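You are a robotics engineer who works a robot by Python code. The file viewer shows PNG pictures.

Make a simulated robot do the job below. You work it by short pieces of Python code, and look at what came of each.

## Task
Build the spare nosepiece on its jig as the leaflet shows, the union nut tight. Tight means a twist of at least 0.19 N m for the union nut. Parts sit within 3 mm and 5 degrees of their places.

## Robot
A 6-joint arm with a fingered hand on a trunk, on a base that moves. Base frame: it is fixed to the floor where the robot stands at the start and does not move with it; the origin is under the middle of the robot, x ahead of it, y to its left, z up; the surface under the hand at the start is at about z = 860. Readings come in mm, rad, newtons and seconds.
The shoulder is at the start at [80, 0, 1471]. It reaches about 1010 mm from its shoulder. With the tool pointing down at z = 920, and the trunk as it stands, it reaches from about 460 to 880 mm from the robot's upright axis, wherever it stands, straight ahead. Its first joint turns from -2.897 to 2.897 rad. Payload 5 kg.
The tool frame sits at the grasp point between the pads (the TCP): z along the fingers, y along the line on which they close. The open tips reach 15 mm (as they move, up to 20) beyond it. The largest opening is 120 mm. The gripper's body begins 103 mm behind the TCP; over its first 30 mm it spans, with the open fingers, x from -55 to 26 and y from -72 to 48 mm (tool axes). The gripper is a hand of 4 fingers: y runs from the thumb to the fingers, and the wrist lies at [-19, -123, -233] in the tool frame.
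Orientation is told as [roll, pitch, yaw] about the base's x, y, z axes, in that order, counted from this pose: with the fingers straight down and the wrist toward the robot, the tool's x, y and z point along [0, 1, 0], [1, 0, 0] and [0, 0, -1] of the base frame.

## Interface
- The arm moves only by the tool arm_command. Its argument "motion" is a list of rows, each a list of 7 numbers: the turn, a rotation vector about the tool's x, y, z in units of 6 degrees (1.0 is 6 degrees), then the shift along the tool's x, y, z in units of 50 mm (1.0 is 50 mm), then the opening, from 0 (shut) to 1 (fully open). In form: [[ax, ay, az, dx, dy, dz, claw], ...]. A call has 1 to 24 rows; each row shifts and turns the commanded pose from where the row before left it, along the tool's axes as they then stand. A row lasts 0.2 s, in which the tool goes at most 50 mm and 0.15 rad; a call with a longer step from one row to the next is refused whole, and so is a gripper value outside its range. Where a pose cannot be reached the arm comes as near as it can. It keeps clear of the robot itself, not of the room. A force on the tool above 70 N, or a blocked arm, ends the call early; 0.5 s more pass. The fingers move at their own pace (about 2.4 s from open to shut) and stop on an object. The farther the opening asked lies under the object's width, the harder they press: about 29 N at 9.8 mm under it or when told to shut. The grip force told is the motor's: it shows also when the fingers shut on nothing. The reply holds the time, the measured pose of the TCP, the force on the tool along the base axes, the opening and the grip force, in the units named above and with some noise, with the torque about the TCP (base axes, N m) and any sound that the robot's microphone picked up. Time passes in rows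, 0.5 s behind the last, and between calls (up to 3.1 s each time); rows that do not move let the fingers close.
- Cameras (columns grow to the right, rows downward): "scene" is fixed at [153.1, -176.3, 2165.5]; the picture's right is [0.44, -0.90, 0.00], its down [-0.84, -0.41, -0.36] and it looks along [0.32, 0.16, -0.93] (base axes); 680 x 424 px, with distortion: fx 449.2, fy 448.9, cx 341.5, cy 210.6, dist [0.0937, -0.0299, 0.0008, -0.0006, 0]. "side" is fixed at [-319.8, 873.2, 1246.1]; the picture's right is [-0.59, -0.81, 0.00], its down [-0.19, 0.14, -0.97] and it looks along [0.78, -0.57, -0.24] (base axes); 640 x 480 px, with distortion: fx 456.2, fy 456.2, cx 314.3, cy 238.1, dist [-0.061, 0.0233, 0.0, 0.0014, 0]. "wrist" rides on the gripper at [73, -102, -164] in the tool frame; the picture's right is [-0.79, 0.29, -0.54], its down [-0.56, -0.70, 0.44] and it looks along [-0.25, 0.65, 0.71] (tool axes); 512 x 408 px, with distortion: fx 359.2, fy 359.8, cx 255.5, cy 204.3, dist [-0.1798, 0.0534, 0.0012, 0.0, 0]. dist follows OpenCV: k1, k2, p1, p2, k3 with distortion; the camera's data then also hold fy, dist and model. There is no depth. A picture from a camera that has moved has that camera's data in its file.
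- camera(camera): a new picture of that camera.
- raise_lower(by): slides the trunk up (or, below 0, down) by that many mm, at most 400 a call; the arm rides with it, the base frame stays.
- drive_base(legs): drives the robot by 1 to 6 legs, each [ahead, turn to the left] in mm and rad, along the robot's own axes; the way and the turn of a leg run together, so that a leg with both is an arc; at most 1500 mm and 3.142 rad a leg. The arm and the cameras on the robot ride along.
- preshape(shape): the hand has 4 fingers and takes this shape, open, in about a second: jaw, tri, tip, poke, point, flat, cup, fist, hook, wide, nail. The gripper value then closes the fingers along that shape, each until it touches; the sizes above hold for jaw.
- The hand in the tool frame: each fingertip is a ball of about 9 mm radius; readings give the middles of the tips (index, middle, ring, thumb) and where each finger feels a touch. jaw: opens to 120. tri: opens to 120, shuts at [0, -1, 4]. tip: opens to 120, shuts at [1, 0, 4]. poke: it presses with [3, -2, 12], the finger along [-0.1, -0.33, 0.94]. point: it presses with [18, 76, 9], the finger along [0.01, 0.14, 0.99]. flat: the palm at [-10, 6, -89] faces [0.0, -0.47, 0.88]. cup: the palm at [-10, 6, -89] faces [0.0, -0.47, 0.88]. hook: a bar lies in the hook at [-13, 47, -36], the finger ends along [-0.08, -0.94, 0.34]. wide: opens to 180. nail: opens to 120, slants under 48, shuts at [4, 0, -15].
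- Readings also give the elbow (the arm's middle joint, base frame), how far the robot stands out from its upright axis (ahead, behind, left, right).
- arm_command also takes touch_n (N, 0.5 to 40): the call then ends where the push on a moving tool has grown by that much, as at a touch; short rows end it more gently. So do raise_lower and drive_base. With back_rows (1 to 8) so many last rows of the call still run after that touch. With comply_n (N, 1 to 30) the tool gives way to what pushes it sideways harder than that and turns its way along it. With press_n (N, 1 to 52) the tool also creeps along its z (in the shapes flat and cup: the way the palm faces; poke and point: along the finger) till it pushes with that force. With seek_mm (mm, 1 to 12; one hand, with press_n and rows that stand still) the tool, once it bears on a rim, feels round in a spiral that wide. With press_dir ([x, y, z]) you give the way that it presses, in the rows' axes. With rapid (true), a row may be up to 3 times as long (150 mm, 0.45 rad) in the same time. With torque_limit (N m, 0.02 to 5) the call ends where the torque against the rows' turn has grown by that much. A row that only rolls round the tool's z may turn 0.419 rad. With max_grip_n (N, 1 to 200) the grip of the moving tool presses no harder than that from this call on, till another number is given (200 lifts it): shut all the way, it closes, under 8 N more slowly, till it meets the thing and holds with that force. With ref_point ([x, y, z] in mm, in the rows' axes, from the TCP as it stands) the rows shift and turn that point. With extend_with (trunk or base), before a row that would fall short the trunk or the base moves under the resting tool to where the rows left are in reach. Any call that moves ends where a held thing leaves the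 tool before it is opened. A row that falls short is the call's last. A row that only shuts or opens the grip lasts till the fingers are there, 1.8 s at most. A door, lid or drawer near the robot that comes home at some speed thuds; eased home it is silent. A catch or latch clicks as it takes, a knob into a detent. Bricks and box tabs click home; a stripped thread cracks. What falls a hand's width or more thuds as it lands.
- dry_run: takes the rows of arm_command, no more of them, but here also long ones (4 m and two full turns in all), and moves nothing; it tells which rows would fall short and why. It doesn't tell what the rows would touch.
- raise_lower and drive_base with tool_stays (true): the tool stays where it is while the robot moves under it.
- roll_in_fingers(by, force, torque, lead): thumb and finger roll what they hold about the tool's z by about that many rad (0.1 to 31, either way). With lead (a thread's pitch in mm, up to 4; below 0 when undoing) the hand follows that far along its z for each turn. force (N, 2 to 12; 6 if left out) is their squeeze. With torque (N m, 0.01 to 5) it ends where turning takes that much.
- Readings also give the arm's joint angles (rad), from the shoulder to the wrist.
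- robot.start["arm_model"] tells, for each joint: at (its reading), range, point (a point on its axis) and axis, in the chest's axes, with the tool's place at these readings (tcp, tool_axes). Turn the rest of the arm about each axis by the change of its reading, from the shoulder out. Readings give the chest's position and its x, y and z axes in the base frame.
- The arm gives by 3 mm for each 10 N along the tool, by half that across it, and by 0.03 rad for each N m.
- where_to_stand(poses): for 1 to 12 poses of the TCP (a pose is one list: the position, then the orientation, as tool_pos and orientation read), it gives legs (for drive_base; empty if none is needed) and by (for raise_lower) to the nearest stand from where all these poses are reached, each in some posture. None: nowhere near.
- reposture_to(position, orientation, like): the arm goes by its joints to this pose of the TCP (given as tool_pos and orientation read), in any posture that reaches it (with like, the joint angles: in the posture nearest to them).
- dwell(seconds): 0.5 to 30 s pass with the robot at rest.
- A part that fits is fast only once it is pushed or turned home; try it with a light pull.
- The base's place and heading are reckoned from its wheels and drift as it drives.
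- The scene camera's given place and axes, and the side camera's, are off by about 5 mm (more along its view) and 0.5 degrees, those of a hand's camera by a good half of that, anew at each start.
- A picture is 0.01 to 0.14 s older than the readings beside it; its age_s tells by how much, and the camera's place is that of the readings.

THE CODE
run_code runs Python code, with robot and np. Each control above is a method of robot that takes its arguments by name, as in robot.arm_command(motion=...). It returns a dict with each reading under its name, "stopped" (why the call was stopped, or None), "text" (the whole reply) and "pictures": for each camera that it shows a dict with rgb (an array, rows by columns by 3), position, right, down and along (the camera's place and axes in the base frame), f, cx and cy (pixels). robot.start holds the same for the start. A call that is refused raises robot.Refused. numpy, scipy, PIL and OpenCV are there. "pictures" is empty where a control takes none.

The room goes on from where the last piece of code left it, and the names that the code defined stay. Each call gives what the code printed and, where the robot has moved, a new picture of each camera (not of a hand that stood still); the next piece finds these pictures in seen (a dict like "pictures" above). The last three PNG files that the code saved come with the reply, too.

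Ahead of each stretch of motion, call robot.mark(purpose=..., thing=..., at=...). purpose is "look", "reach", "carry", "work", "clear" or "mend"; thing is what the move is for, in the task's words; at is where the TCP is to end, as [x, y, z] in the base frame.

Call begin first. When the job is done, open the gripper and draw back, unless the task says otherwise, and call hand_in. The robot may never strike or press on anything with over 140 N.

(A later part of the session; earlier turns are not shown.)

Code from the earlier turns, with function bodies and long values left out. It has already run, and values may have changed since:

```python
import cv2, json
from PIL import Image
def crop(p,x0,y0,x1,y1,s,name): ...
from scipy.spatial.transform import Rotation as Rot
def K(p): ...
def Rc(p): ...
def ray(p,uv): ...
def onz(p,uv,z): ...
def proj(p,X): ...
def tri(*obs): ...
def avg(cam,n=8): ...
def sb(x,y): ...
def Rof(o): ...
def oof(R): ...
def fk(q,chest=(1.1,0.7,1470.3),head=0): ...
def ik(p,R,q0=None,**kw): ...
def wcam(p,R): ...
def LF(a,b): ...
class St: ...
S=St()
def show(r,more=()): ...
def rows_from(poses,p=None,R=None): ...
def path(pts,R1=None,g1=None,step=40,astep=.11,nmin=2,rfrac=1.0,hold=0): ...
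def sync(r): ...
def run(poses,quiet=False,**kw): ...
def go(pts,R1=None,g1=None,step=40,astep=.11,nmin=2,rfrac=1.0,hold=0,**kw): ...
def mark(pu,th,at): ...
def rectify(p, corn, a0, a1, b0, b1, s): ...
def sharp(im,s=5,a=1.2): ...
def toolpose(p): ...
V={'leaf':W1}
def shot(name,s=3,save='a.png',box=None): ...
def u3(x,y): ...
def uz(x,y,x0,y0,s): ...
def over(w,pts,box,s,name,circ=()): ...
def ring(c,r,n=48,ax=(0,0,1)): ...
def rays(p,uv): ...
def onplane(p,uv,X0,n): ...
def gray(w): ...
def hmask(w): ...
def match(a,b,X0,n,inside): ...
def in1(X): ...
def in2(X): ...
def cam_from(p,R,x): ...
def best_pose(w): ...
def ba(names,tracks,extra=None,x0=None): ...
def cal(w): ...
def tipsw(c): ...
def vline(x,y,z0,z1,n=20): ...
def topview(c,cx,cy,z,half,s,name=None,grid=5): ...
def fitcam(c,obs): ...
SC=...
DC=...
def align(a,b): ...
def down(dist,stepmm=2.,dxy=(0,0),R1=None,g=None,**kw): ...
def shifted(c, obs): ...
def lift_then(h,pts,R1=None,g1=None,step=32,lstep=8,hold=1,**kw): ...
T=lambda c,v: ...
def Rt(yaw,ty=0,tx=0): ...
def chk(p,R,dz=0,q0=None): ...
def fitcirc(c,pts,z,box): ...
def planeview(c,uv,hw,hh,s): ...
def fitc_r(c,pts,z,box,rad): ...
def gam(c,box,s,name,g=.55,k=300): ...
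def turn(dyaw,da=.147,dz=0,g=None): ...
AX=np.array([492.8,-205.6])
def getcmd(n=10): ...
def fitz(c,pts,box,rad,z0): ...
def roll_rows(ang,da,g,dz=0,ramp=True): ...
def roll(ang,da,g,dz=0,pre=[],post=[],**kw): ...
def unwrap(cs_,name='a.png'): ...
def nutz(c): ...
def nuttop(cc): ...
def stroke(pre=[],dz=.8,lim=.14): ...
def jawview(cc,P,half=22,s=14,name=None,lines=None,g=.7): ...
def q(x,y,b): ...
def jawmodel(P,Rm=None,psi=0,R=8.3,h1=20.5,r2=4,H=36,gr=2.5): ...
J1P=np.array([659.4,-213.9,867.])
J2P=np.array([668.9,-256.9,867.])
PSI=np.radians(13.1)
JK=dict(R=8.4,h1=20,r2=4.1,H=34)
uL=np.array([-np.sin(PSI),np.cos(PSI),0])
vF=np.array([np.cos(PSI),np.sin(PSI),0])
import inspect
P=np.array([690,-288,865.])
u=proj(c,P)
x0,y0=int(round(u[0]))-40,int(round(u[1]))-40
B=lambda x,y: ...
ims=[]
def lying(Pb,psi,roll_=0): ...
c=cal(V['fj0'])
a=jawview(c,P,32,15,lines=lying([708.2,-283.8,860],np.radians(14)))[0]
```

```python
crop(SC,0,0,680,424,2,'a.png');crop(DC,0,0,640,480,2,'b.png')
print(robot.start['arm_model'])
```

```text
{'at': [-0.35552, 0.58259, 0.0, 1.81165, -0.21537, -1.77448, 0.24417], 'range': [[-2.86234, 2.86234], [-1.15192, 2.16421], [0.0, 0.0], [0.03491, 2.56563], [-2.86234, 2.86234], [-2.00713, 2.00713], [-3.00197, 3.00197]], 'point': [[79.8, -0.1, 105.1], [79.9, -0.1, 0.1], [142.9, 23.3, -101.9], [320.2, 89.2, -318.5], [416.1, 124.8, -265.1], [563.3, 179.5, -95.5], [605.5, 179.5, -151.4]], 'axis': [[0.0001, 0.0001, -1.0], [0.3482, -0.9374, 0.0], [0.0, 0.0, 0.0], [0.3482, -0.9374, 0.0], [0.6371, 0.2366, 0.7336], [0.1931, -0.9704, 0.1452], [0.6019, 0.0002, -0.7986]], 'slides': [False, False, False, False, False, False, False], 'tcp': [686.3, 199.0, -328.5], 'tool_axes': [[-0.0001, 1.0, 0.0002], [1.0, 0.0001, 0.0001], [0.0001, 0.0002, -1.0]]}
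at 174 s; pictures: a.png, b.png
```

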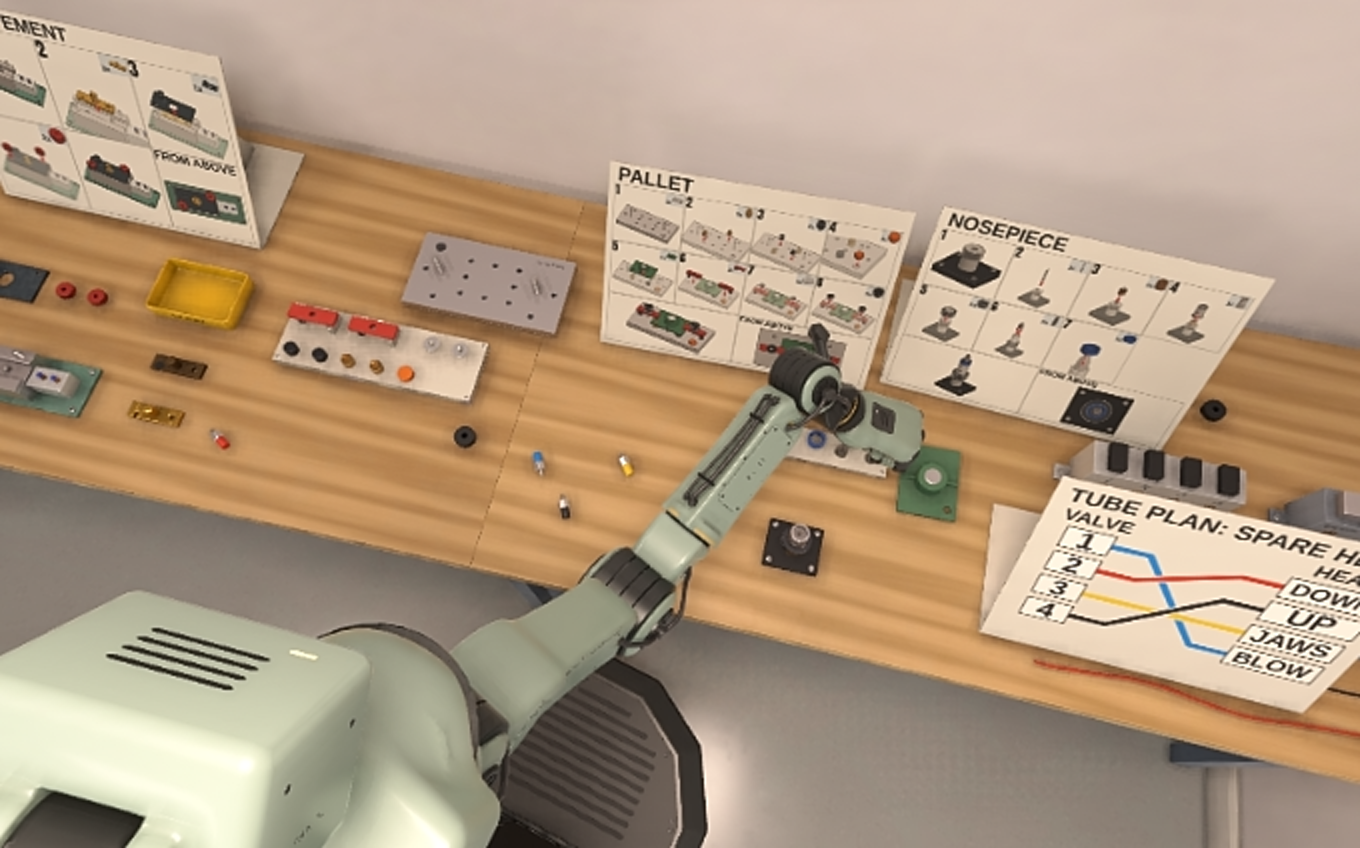

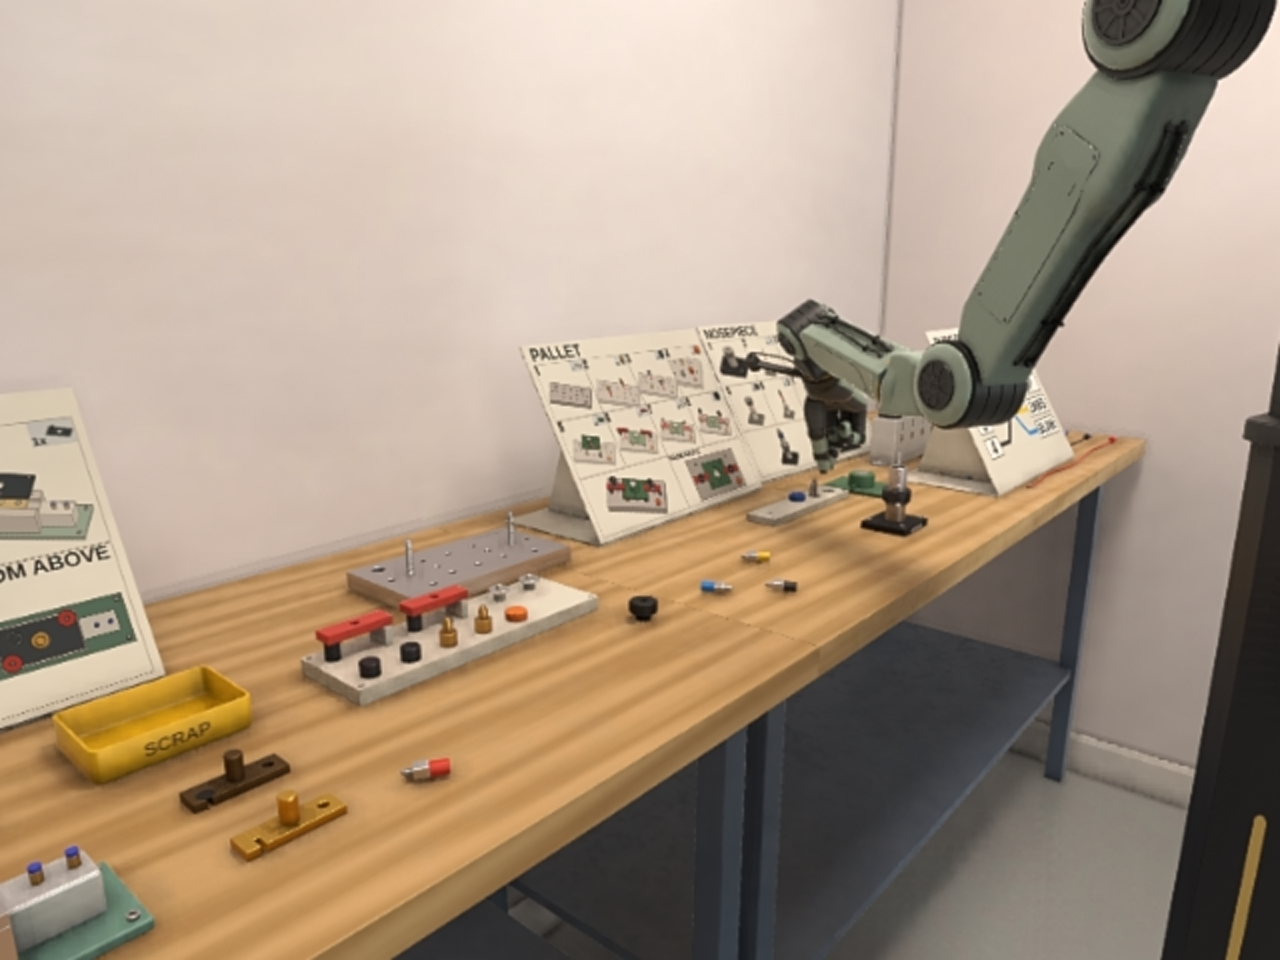

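```python
U=lambda p:(round(float(p[0]*vF[0]+p[1]*vF[1]),1),round(float(p[0]*uL[0]+p[1]*uL[1]),1),round(float(p[2]),1))
print(vF,uL,PSI)
h=lambda x,y:uz(x,y,0,0,2)
for n,a,b in [('pal TL',(611,162),(520,346)),('pal TR',(914,213),(696,330)),('pal BL',(601,341),(600,543)),('nose TL',(945,208),(699,328))]:
    X,e=tri((SC,h(*a)),(DC,h(*b)));print(n,X,e,U(X))
for n,a in [('pal BR',(862,390)),('nose BL',(881,382)),('nose BR',(1160,447)),('edge',(500,574)),('edge',(900,677)),('yellow',(627,465)),('blue',(539,463)),('black',(564,507)),('knob',(465,437)),('green',(897,511)),('green',(955,521)),('green',(961,450))]:
    X=onz(SC,h(*a),862);print(n,X,U(X))
print('pal BR w',U(onz(c,uz(155,730,0,0,3),860)),U(onz(c,uz(148,598,0,0,3),860)))
print('jig',U(np.r_[AX[:2],0]),'jaw',U([708.2,-283.8,860]))
def Rh(azim,tilt=0):
    z=np.array([np.cos(azim)*np.cos(tilt),np.sin(azim)*np.cos(tilt),-np.sin(tilt)]);x=np.array([0,0,-1.]);x=x-z*(x@z);x/=np.linalg.norm(x);return np.c_[x,np.cross(z,x),z]
for dz in(-10,-110,-210,90):
    print(dz,chk([AX[0],AX[1],968],Rh(np.radians(-77)),dz))
```

```text
[0.97 0.23 0.  ] [-0.23  0.97  0.  ] 0.22863813201125716
pal TL [ 811.37  237.55 1125.2 ] [0.67, 0.67] (844.1, 47.5, 1125.2)
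pal TR [ 913.54 -167.92 1125.01] [2.76, 2.76] (851.7, -370.6, 1125.0)
pal BL [667.08 201.   865.77] [0.84, 0.84] (695.3, 44.6, 865.8)
nose TL [ 941.13 -200.86 1124.37] [0.5, 0.5] (871.1, -408.9, 1124.4)
pal BR [ 771.32 -205.25  862.  ] (704.7, -374.7, 862.0)
nose BL [ 796.95 -226.88  862.  ] (724.8, -401.6, 862.0)
nose BR [ 878.46 -639.6   862.  ] (710.6, -822.1, 862.0)
edge [274.11 159.11 862.  ] (303.0, 92.8, 862.0)
edge [ 391.97 -410.79  862.  ] (288.7, -488.9, 862.0)
yellow [500.54  69.67 862.  ] (503.3, -45.6, 862.0)
blue [445.45 190.83 862.  ] (477.1, 84.9, 862.0)
black [401.36 124.05 862.  ] (419.0, 29.9, 862.0)
knob [433.24 311.95 862.  ] (492.7, 205.6, 862.0)
green [ 612.26 -323.92  862.  ] (522.9, -454.3, 862.0)
green [ 635.45 -405.58  862.  ] (527.0, -539.0, 862.0)
green [ 744.47 -376.54  862.  ] (639.8, -535.5, 862.0)
pal BR w (704.4, -375.2, 860.0) (723.8, -397.7, 860.0)
jig (433.4, -311.9, 0.0) jaw (625.4, -436.9, 860.0)
-10 q=[ 0.03 -0.33  0.    1.79 -1.71 -0.68  0.17] e=0.000 elbow=[ -13.    3. 1062.] wrist=[321.  -6. 987.]
-110 q=[ 0.03 -0.35  0.    2.1  -1.35 -0.69 -0.29] e=0.000 elbow=[-21.   4. 964.] wrist=[321.  -6. 987.]
-210 q=[ 0.03 -0.29  0.    2.35 -1.03 -0.81 -0.72] e=0.000 elbow=[  4.   3. 859.] wrist=[321.  -6. 987.]
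90 q=[ 0.03 -0.24  0.    1.41 -2.03 -0.76  0.6 ] e=0.000 elbow=[  23.    2. 1156.] wrist=[321.  -6. 987.]
at 174 s; pictures: none, as the robot has not moved
```

```python
def W(u,v,z): return u*vF+v*uL+np.array([0,0,z])
def dry(poses):
    r=robot.dry_run(motion=rows_from(poses));print(r['text'])
YW=np.radians(14)-np.pi/2
RL=Rh(PSI-np.pi/2)
R0=Rt(YW)
dry([(W(650,-436,875),R0,.3),(W(640,-420,1010),R0,.3)]+[(W(640,-420,1010)*(1-t)+t*np.array([AX[0],AX[1],1010]),R0@Rot.from_rotvec(Rot.from_matrix(R0.T@RL).as_rotvec()*t).as_matrix(),.3) for t in np.linspace(.1,1,10)]+[(np.array([AX[0],AX[1],968])+uL*20,RL,.3),(np.array([AX[0],AX[1],965])-uL*10,RL,.3)])
print(robot.where_to_stand(poses=[list(np.r_[AX[0],AX[1],968])+list(oof(RL))])['text'])
print(oof(RL))
```

```text
would fall short: row 12, 13, 14 (row 12: the arm would meet the robot's body; short by 9.0 mm and 0.087 rad; the last pose is in reach with the trunk moved by 50.0 mm; with extend_with the robot looks for a place from which the rows are in reach)
fingertips at the last pose, as now bent (base frame): [[506.0, -217.0, 962.0], [477.0, -162.0, 977.0], [470.0, -153.0, 998.0], [483.0, -221.0, 965.0]]
legs: []
by: 0.0
[-1.57  1.33  0.23]
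at 174 s; pictures: scene, wrist, side
```

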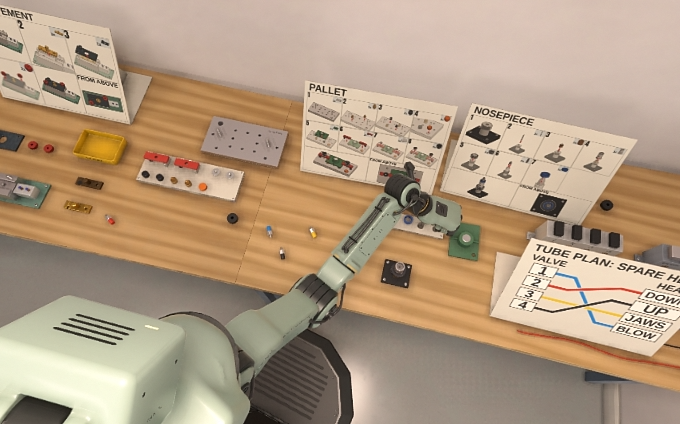

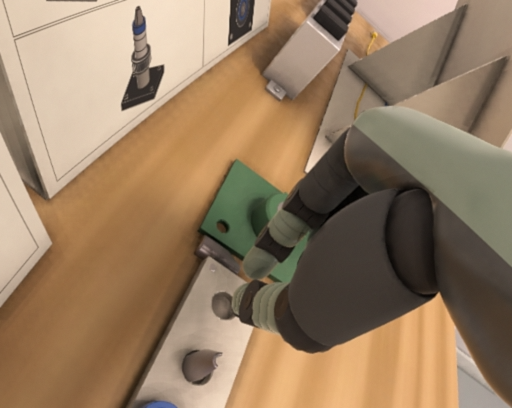

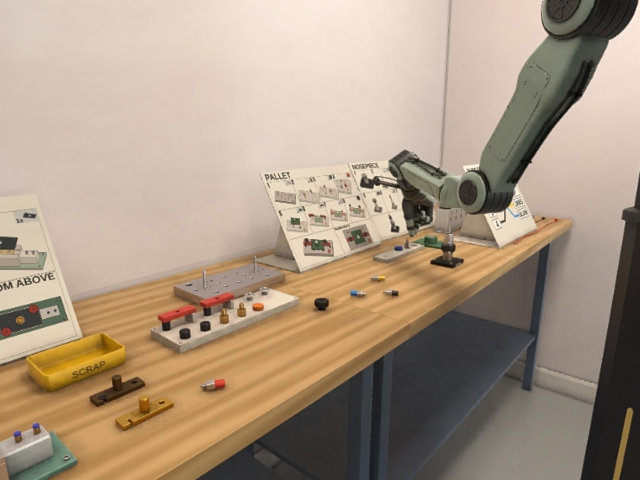

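```python
pk=np.array([3,-2,12.])
tgt=W(577,-436.3,912)-R0@pk
print(tgt)
mark('mend','fallen jaw',tgt)
r=go([S.p+[-2,-12,7],tgt],R0,step=16)
r=robot.preshape(shape='poke');sync(r);print(r['text'])
w=shot('pk1',3,'a.png')
```

```text
[ 658.45 -296.83  924.  ]
stopped=None; t=175.1; tool_pos=[657.0, -294.9, 923.7]; orientation=[-0.002, 0.0, -1.322]; contact_force=[0.0, -0.5, -0.1]; moment=[-0.01, 0.04, -0.02]; finger_gap=0.0; grasp_force=6.8; fingertips=[[3.4, 5.4, 4.7], [-10.0, -3.8, -67.3], [-33.5, -7.2, -75.1], [-0.4, -8.8, 2.9]]
   | joints allow a turn about the tool's z of: [1.047, -2.443]
   cmd [ 658.45 -296.83  924.  ] [-0.0, 0.0, 0.0]
t: 176.7
tool_pos: [657.0, -294.7, 923.8]
orientation: [-0.002, -0.002, -1.322]
contact_force: [0.6, 0.6, -0.6]
moment: [-0.02, -0.01, -0.02]
finger_gap: 0.0
grasp_force: 0.0
shape: poke
fingertips: [[2.9, 4.2, 5.6], [-11.7, -4.4, -52.6], [-32.9, -9.5, -61.3], [17.2, 0.9, -41.5]]
joint angles: [0.33, 0.471, 0.0, 1.337, -0.536, -1.438, 0.963]
elbow: [287.7, -69.6, 1113.6]
trunk travel left (down, up): [-739.0, 101.0]
robot x, y, heading: [-0.2, -1.1, -0.003]
stands out: [718.0, 296.0, 338.0, 352.0]
chest position: [0.8, 0.7, 1459.6]
chest axes: [[1.0, 0.0, 0.0], [0.0, 1.0, 0.0], [0.0, 0.0, 1.0]]
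at 177 s; pictures: scene, wrist, side, a.png
```

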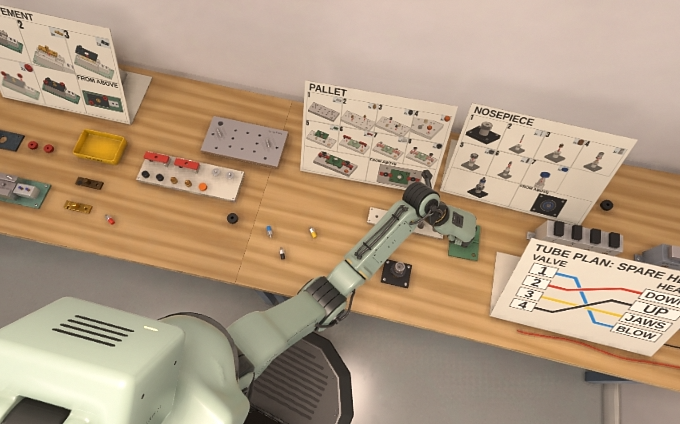

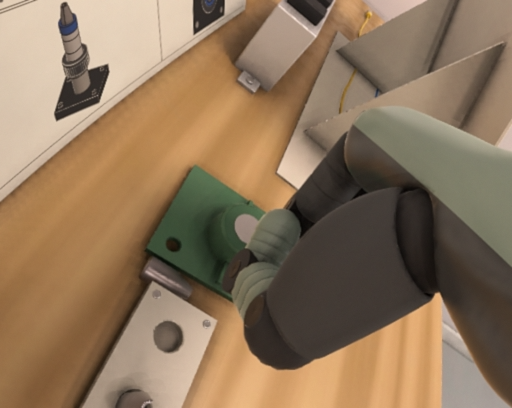

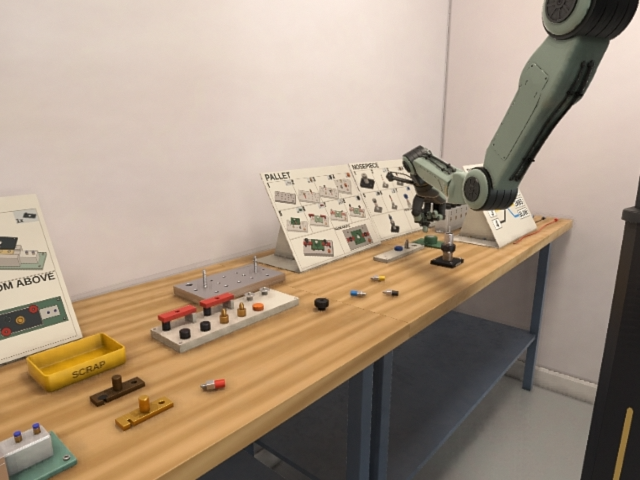

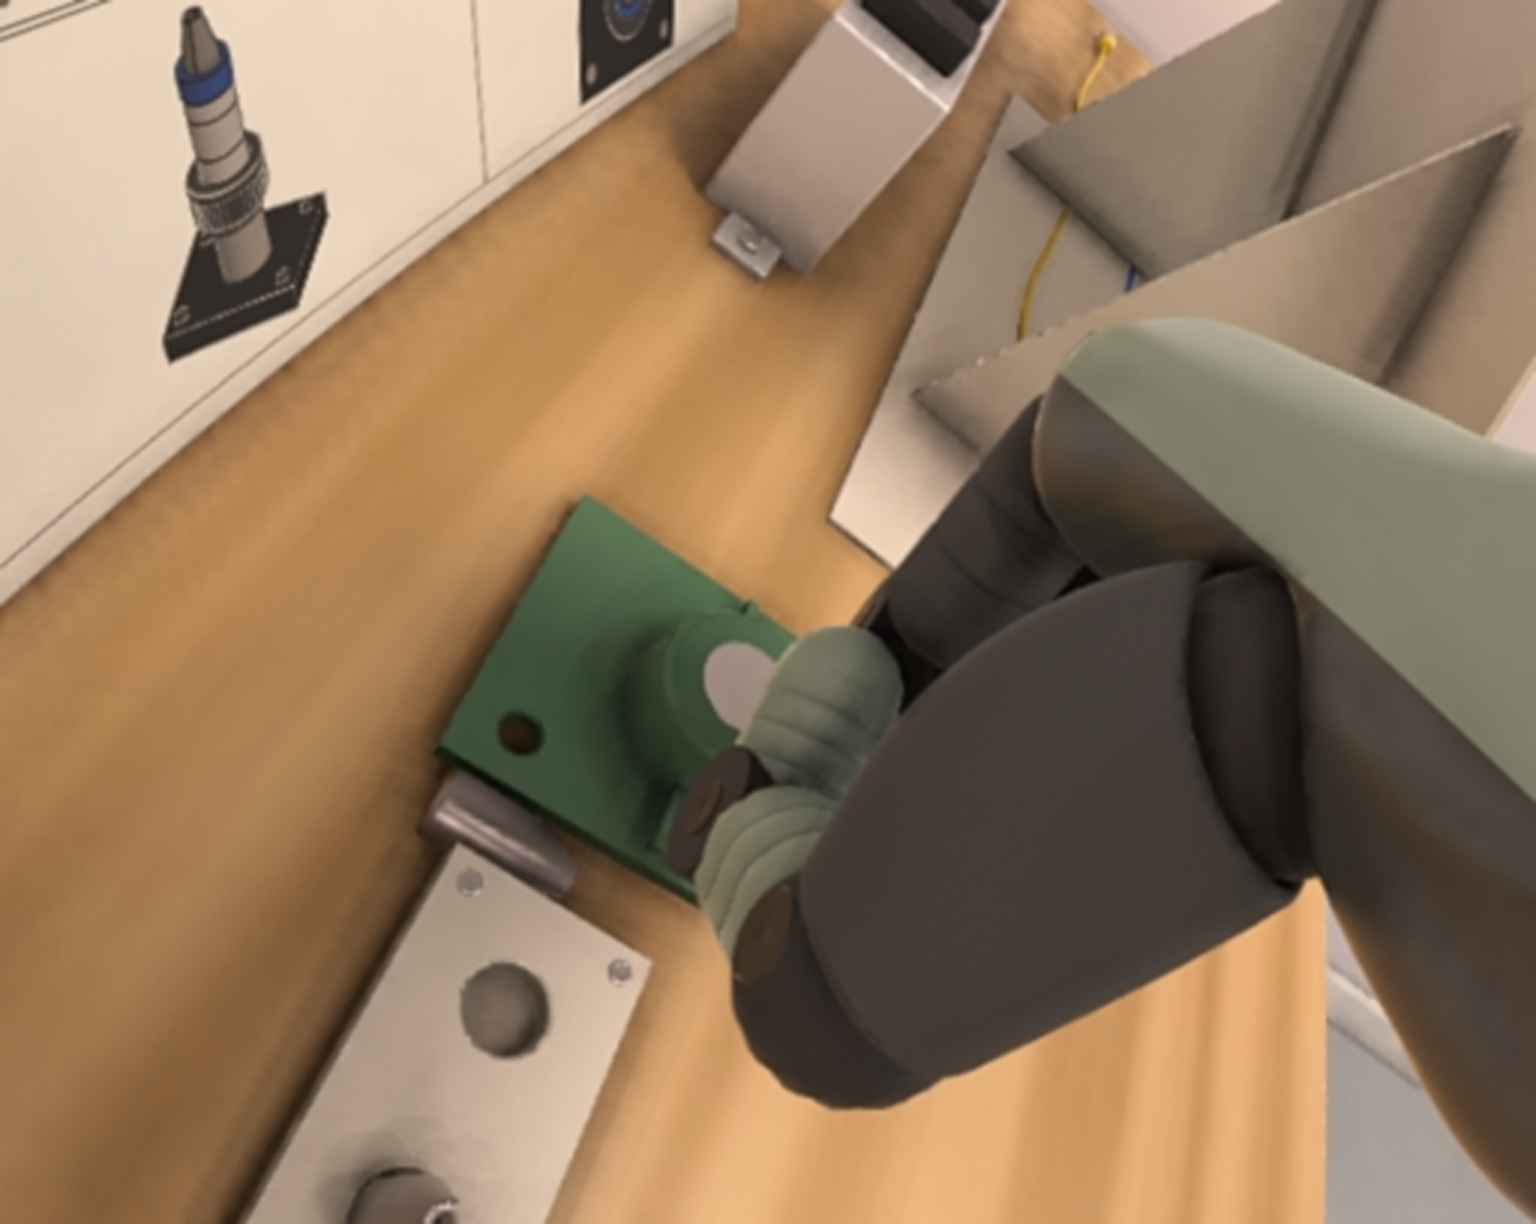

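```python
c=cal(V['pk1']);print(c['tp'],U(c['tp']))
for n,p,z in [('tray far',(460,845),872),('tray near',(651,963),872),('green corner',(441,745),865),('green edge',(690,893),865),('rib end',(650,845),865),('jaw tip',(570,882),862)]:
    print(n,U(onz(c,u3(*p),z)))
a=jawview(c,P,45,11,lines=lying([708.2,-283.8,860],np.radians(14)))[0];Image.fromarray(a).save('b.png')
print(U(T(c,[2.9,4.2,5.6])))
sd=avg('side',12);DC['rgb']=sd['rgb'];a=jawview(DC,T(c,[0,0,-10]),30,14,lines=[np.array([T(c,[2.9,4.2,5.6]),T(c,[3,-2,12])])])[0];Image.fromarray(a).save('c.png')
```

```text
[ 657.29 -295.62  923.71] (573.2, -436.9, 923.7)
tray far (616.9, -426.4, 872.0)
tray near (567.3, -426.2, 872.0)
green corner (630.8, -447.2, 865.0)
green edge (562.4, -449.6, 865.0)
rib end (576.4, -454.8, 865.0)
jaw tip (589.4, -437.2, 862.0)
(576.1, -441.1, 918.1)
at 177 s; pictures: b.png, c.png
```

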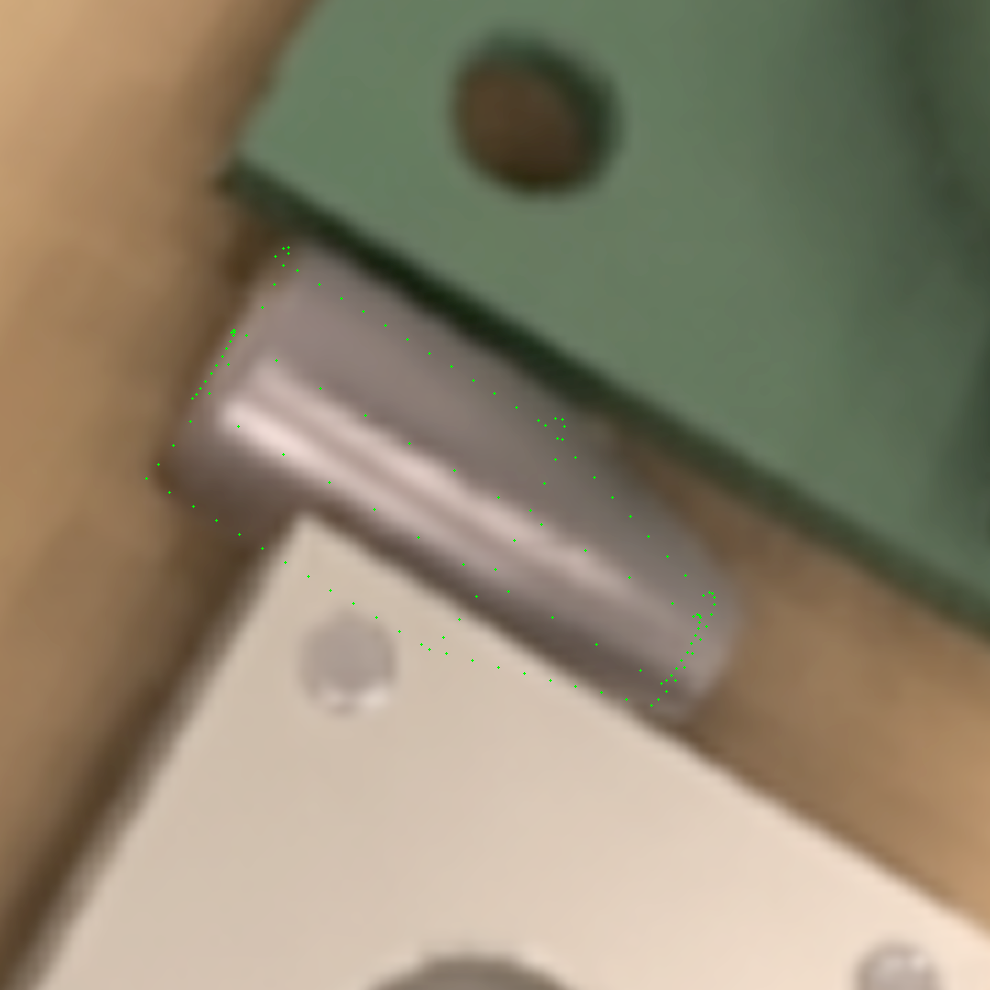

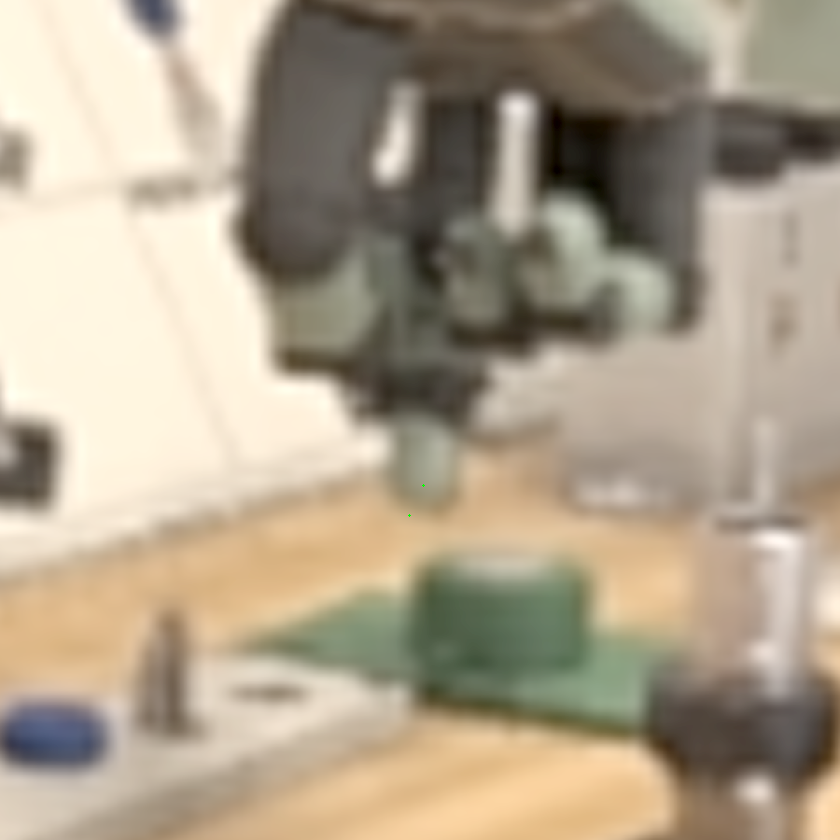

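```python
def sideview(cc,x=2.,y0=-50,y1=70,z0=-80,z1=30,s=8,name='a.png'):
    Y,Z=np.meshgrid(np.arange(y0,y1,1/s),np.arange(z0,z1,1/s))
    X=np.c_[np.full(Y.size,x),Y.ravel(),Z.ravel()]@cc['tR'].T+cc['tp']
    uv=proj(cc,X).reshape(Y.shape+(2,)).astype(np.float32)
    im=cv2.remap(np.ascontiguousarray(cc['rgb']),uv[...,0],uv[...,1],cv2.INTER_CUBIC)
    for y in range(y0,y1+1,10):
        for z in range(z0,z1+1,10): cv2.circle(im,(int((y-y0)*s),int((z-z0)*s)),4 if (y==0 and z==0) else 2,(0,255,0),-1)
    if name: Image.fromarray(im).save(name)
    return im
sideview(cal(V['fj0']),4.)
# boss
for z in(880,886,890): print([U(onz(c,u3(*p),z)) for p in[(738,685),(668,690),(700,615)]])
X,e=tri((c,u3(740,687)),(SC,h(932,477)));print(U(X),e)
```

```text
[(577.3, -498.1, 880.0), (593.1, -484.5, 880.0), (594.2, -509.7, 880.0)]
[(579.3, -493.4, 886.0), (594.6, -480.1, 886.0), (595.7, -504.6, 886.0)]
[(580.6, -490.2, 890.0), (595.7, -477.2, 890.0), (596.7, -501.1, 890.0)]
(578.5, -493.0, 886.0) [0.21, 0.21]
at 177 s; pictures: a.png
```

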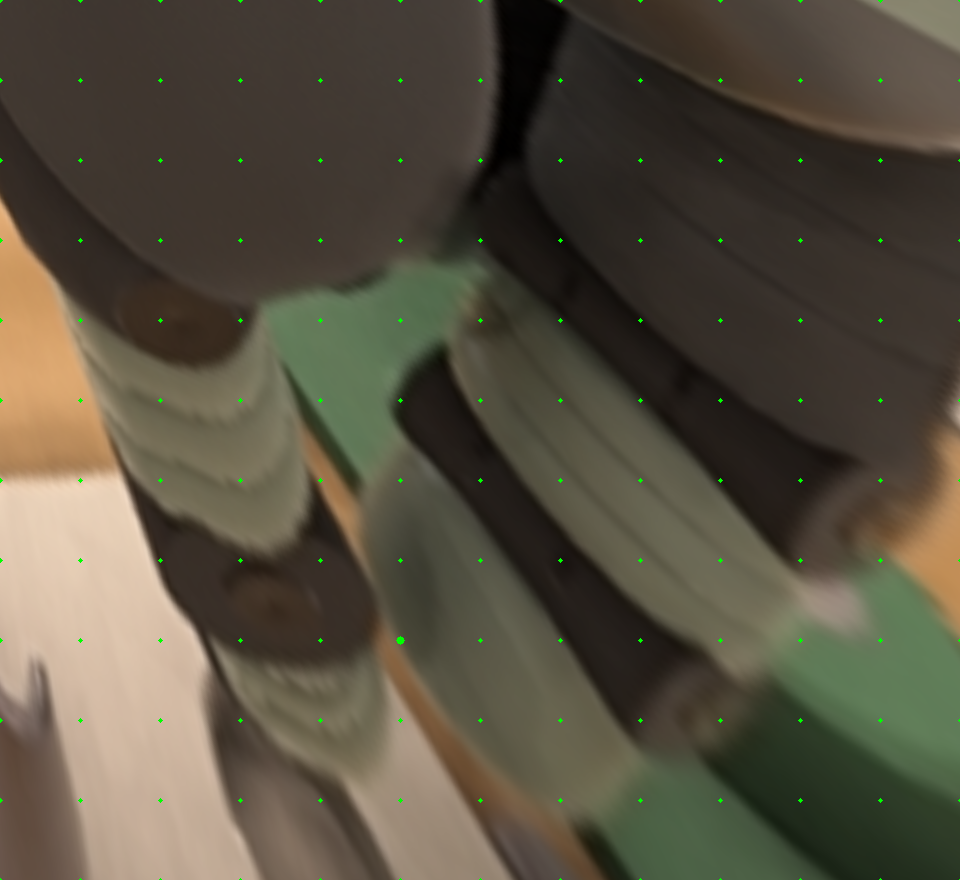

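```python
tgt=W(574.5,-433.3,881)
mark('mend','fallen jaw',W(574.5,-433.3,875))
r=go([W(574.3,-433.4,905),tgt],R0,step=14)
ps=[(tgt-[0,0,1.5*(i+1)],R0,S.g) for i in range(7)];ps.append((ps[-1][0]+[0,0,1.8],R0,S.g))
r=run(ps,touch_n=1.5,back_rows=1);print(r['text'])
print(U(S.p))
```

```text
stopped=None; t=180.4; tool_pos=[655.2, -294.0, 881.3]; orientation=[0.005, 0.002, -0.003]; contact_force=[-0.6, 0.3, 0.6]; moment=[0.01, -0.01, 0.0]; finger_gap=0.0; grasp_force=0.0; fingertips=[[4.6, -1.3, 3.7], [-11.3, -3.5, -55.9], [-32.3, -8.5, -65.1], [8.3, -3.7, -48.5]]
   | touch: [[9.5, -2.3, 10.0], -, -, -]
   | joints allow a turn about the tool's z of: [2.269, -0.873]
   cmd [ 657.76 -291.81  881.  ] [0.0, 0.0, 0.0]
stopped=None; t=182.1; tool_pos=[654.8, -293.9, 881.6]; orientation=[0.005, 0.002, -0.005]; contact_force=[0.4, -0.9, 0.3]; moment=[0.0, -0.03, -0.01]; finger_gap=0.0; grasp_force=0.1; fingertips=[[4.7, 1.3, 4.1], [-11.3, -3.5, -55.9], [-32.3, -8.5, -65.1], [8.3, -3.7, -48.5]]
   | touch: [[10.1, -0.5, 9.6], -, -, -]
   | joints allow a turn about the tool's z of: [2.269, -0.873]
   | a touch in row 3; it went on from row 8
   cmd [ 657.76 -291.81  872.3 ] [0.0, 0.0, 0.0]
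t: 182.1
tool_pos: [654.8, -293.9, 881.6]
orientation: [0.005, 0.002, -0.005]
contact_force: [0.4, -0.9, 0.3]
moment: [0.0, -0.03, -0.01]
finger_gap: 0.0
grasp_force: 0.1
shape: poke
fingertips: [[4.7, 1.3, 4.1], [-11.3, -3.5, -55.9], [-32.3, -8.5, -65.1], [8.3, -3.7, -48.5]]
touch: [[10.1, -0.5, 9.6], -, -, -]
joint angles: [0.609, 0.438, 0.0, 1.265, 0.382, -1.18, -0.653]
elbow: [251.6, -118.5, 1106.8]
joints allow a turn about the tool's z of: [2.269, -0.873]
a touch in row 3; it went on from row 8
trunk travel left (down, up): [-739.0, 101.0]
robot x, y, heading: [-0.2, -1.1, -0.003]
stands out: [705.0, 296.0, 338.0, 370.0]
chest position: [0.9, 0.5, 1459.6]
chest axes: [[1.0, 0.0, 0.0], [0.0, 1.0, 0.0001], [0.0, -0.0001, 1.0]]
(574.5, -433.3, 872.3)
at 182 s; pictures: scene, wrist, side
```

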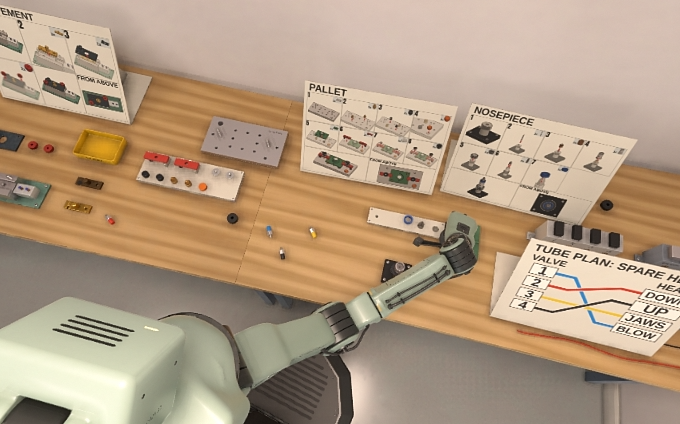

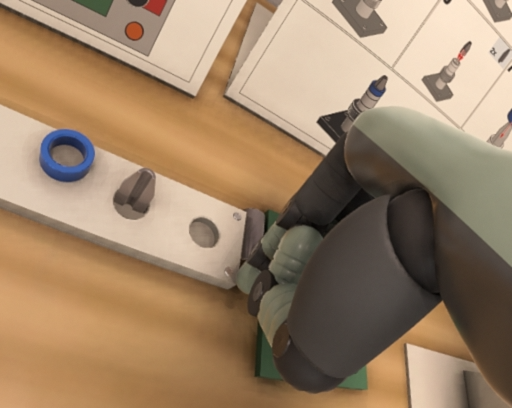

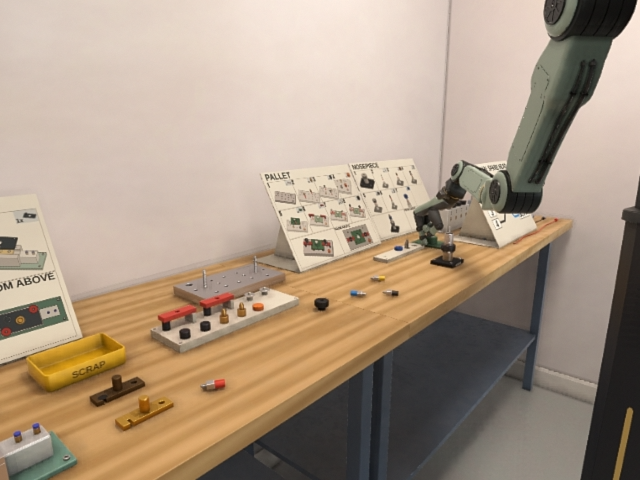

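```python
R0=np.array([[0,1,0],[1,0,0],[0,0,-1.]])
import types
mine=set('P c B U W h a w X L t u pk YW RL Rh sc sd x0 y0 im ims cc k f n p e b z dz ps tgt dry lying sideview r'.split())
import dis
for nme,fn in list(globals().items()):
    if isinstance(fn,types.FunctionType) and nme not in mine:
        def gl(co):
            s={i.argval for i in dis.get_instructions(co) if i.opname=='LOAD_GLOBAL'}
            for k_ in co.co_consts:
                if isinstance(k_,types.CodeType): s|=gl(k_)
            return s
        x=gl(fn.__code__)&(mine|{'R0'})
        if x: print(nme,x)
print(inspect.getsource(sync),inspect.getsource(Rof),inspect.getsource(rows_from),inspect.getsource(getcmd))
sync(S.r);print(S.p,oof(S.R))
w=shot('pk2',3,None);c=cal(w);print(c['tp'],oof(c['tR']))
a=jawview(c,P,50,10,lines=lying([708.2,-283.8,860],np.radians(14))+[np.array([W(616.9,-426.4,872),W(567.3,-426.2,872),W(630.8,-447.2,865)])])[0];Image.fromarray(a).save('b.png')
```

```text
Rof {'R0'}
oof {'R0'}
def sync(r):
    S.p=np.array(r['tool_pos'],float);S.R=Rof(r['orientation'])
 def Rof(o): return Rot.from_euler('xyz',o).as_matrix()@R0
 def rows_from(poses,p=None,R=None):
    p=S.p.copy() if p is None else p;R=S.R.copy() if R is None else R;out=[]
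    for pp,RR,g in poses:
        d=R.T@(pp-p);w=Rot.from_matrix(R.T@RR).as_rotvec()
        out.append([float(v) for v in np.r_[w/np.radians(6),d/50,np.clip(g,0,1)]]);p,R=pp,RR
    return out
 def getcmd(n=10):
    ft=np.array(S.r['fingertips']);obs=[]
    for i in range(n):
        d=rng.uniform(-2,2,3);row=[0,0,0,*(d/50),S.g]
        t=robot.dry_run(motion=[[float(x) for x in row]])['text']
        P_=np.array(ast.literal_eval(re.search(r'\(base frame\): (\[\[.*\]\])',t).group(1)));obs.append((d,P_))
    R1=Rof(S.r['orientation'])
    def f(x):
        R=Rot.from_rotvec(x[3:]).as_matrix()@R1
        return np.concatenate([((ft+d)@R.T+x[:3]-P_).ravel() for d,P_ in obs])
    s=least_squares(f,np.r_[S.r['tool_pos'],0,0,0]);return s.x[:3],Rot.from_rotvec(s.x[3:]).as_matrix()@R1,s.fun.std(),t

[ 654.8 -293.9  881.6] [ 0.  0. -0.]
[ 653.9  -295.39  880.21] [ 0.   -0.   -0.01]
at 182 s; pictures: b.png
```

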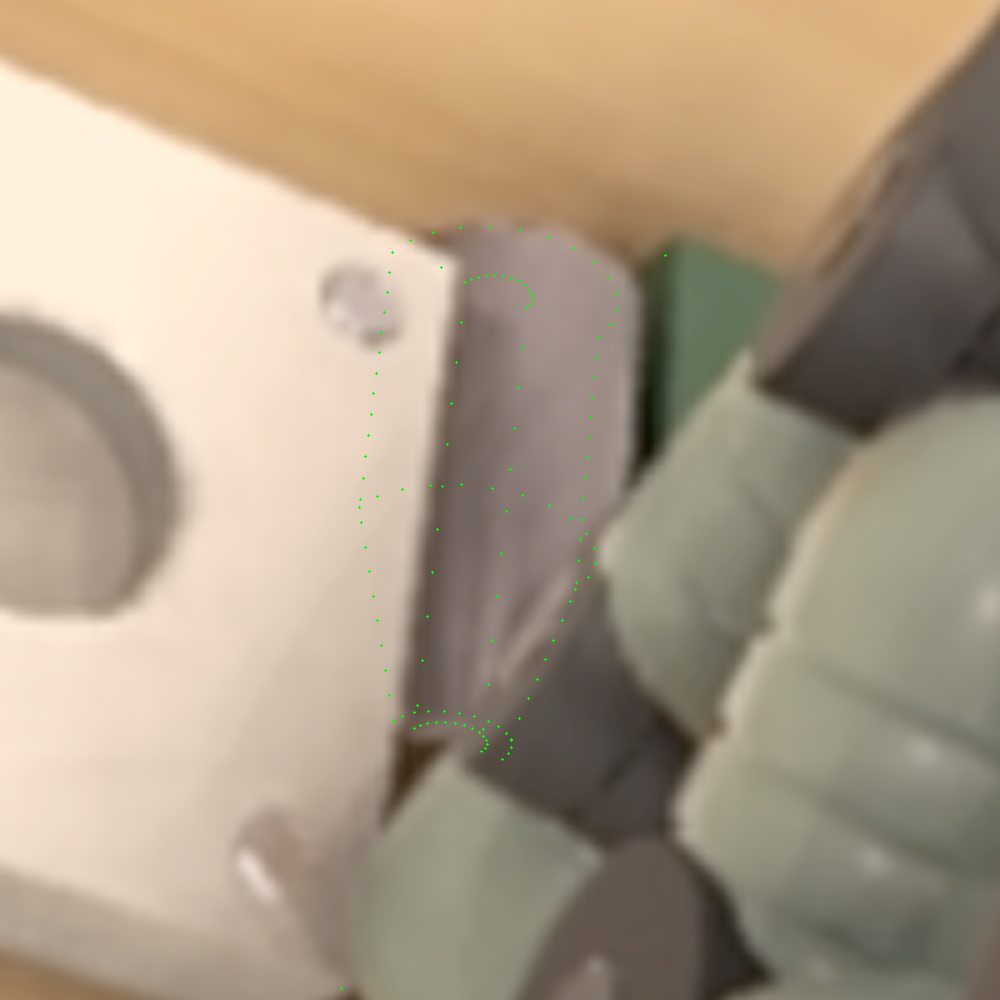

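```python
mark('mend','fallen jaw',[657.5,-299.6,875])
Rp=S.R.copy();p0=S.p.copy();t1=np.array([657.3,-299.4,p0[2]])
ps=[(p0+(t1-p0)*f_+[0,0,dz_],Rp,0) for f_,dz_ in[(.4,.5),(.8,.3),(1,-1)]]+[(t1-[0,0,1+1.5*(i+1)],Rp,0) for i in range(6)];ps.append((ps[-1][0]+[0,0,1.8],Rp,0))
r=run(ps,touch_n=1.5,back_rows=1);sync(r)
w=shot('pk3',3,None);c=cal(w);print(c['tp'],U(T(c,r['fingertips'][0])))
a=jawview(c,P,50,10,lines=lying([708.2,-283.8,860],np.radians(14)))[0];Image.fromarray(a).save('b.png')
```

```text
stopped=None; t=185.1; tool_pos=[657.6, -299.8, 876.5]; orientation=[0.005, 0.002, -0.005]; contact_force=[-1.1, 0.5, 0.1]; moment=[-0.02, -0.04, -0.01]; finger_gap=0.0; grasp_force=0.0; fingertips=[[4.0, -0.3, 3.8], [-11.3, -3.5, -55.9], [-32.3, -8.5, -65.1], [8.3, -3.7, -48.5]]
   | joints allow a turn about the tool's z of: [2.094, -0.873]
   | a touch in row 9; it went on from row 10
   cmd [ 657.3 -299.4  873.4] [0.005, 0.002, -0.005]
[ 656.78 -299.39  876.03] (572.5, -436.5, 872.3)
at 185 s; pictures: scene, wrist, side, b.png
```

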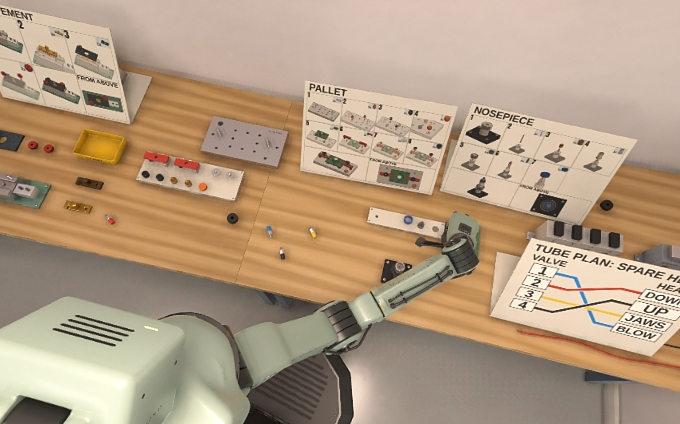

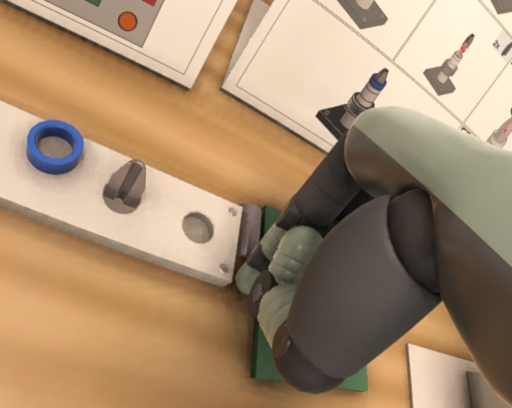

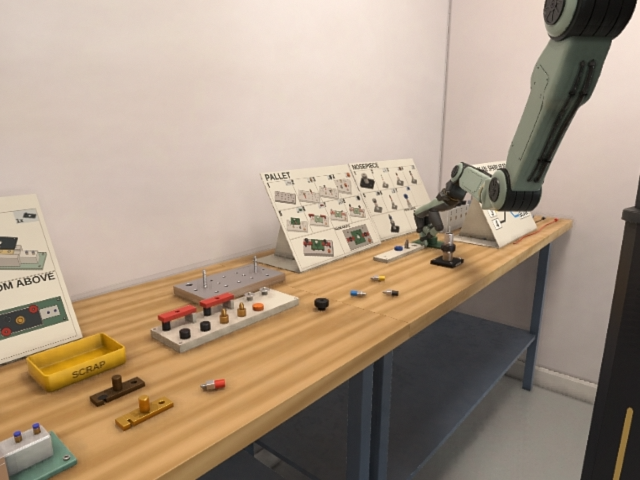

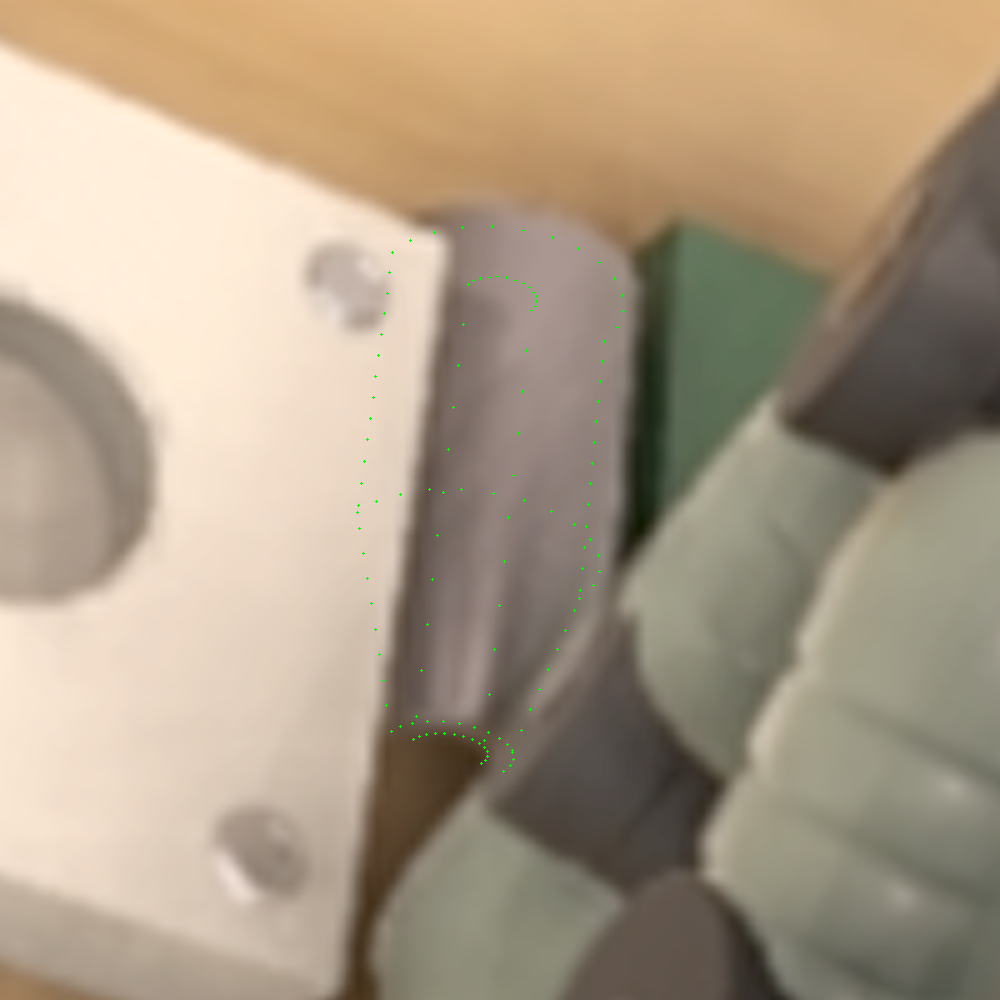

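```python
p0=S.p.copy();d_=np.array([np.cos(np.radians(13.6)),np.sin(np.radians(13.6)),0])
ss=np.cumsum([2.5,4,4,4,4,4.5,4.5,4.5,4.5,4.5,4.5,3.5,2])
mark('mend','fallen jaw',p0+d_*ss[-1]-[0,0,1.3])
ps=[(p0+d_*s_-uL*0.5-[0,0,1.3],Rp,0) for s_ in ss]
r=run(ps,touch_n=4)
w=shot('pk4',3,'a.png');c=cal(w);print(c['tp'],U(T(c,r['fingertips'][0])))
```

```text
stopped=None; t=188.0; tool_pos=[706.6, -289.6, 873.8]; orientation=[0.005, 0.002, -0.005]; contact_force=[-1.0, 0.2, 0.3]; moment=[0.01, 0.01, 0.0]; finger_gap=0.0; grasp_force=0.0; fingertips=[[4.0, -0.7, 2.2], [-11.3, -3.5, -55.9], [-32.3, -8.5, -65.1], [8.3, -3.7, -48.5]]
   | joints allow a turn about the tool's z of: [1.745, -0.524]
   cmd [ 707.28 -288.29  875.2 ] [0.005, 0.002, -0.005]
[ 706.37 -291.28  872.2 ] (622.2, -439.7, 870.0)
at 188 s; pictures: scene, wrist, side, a.png
```

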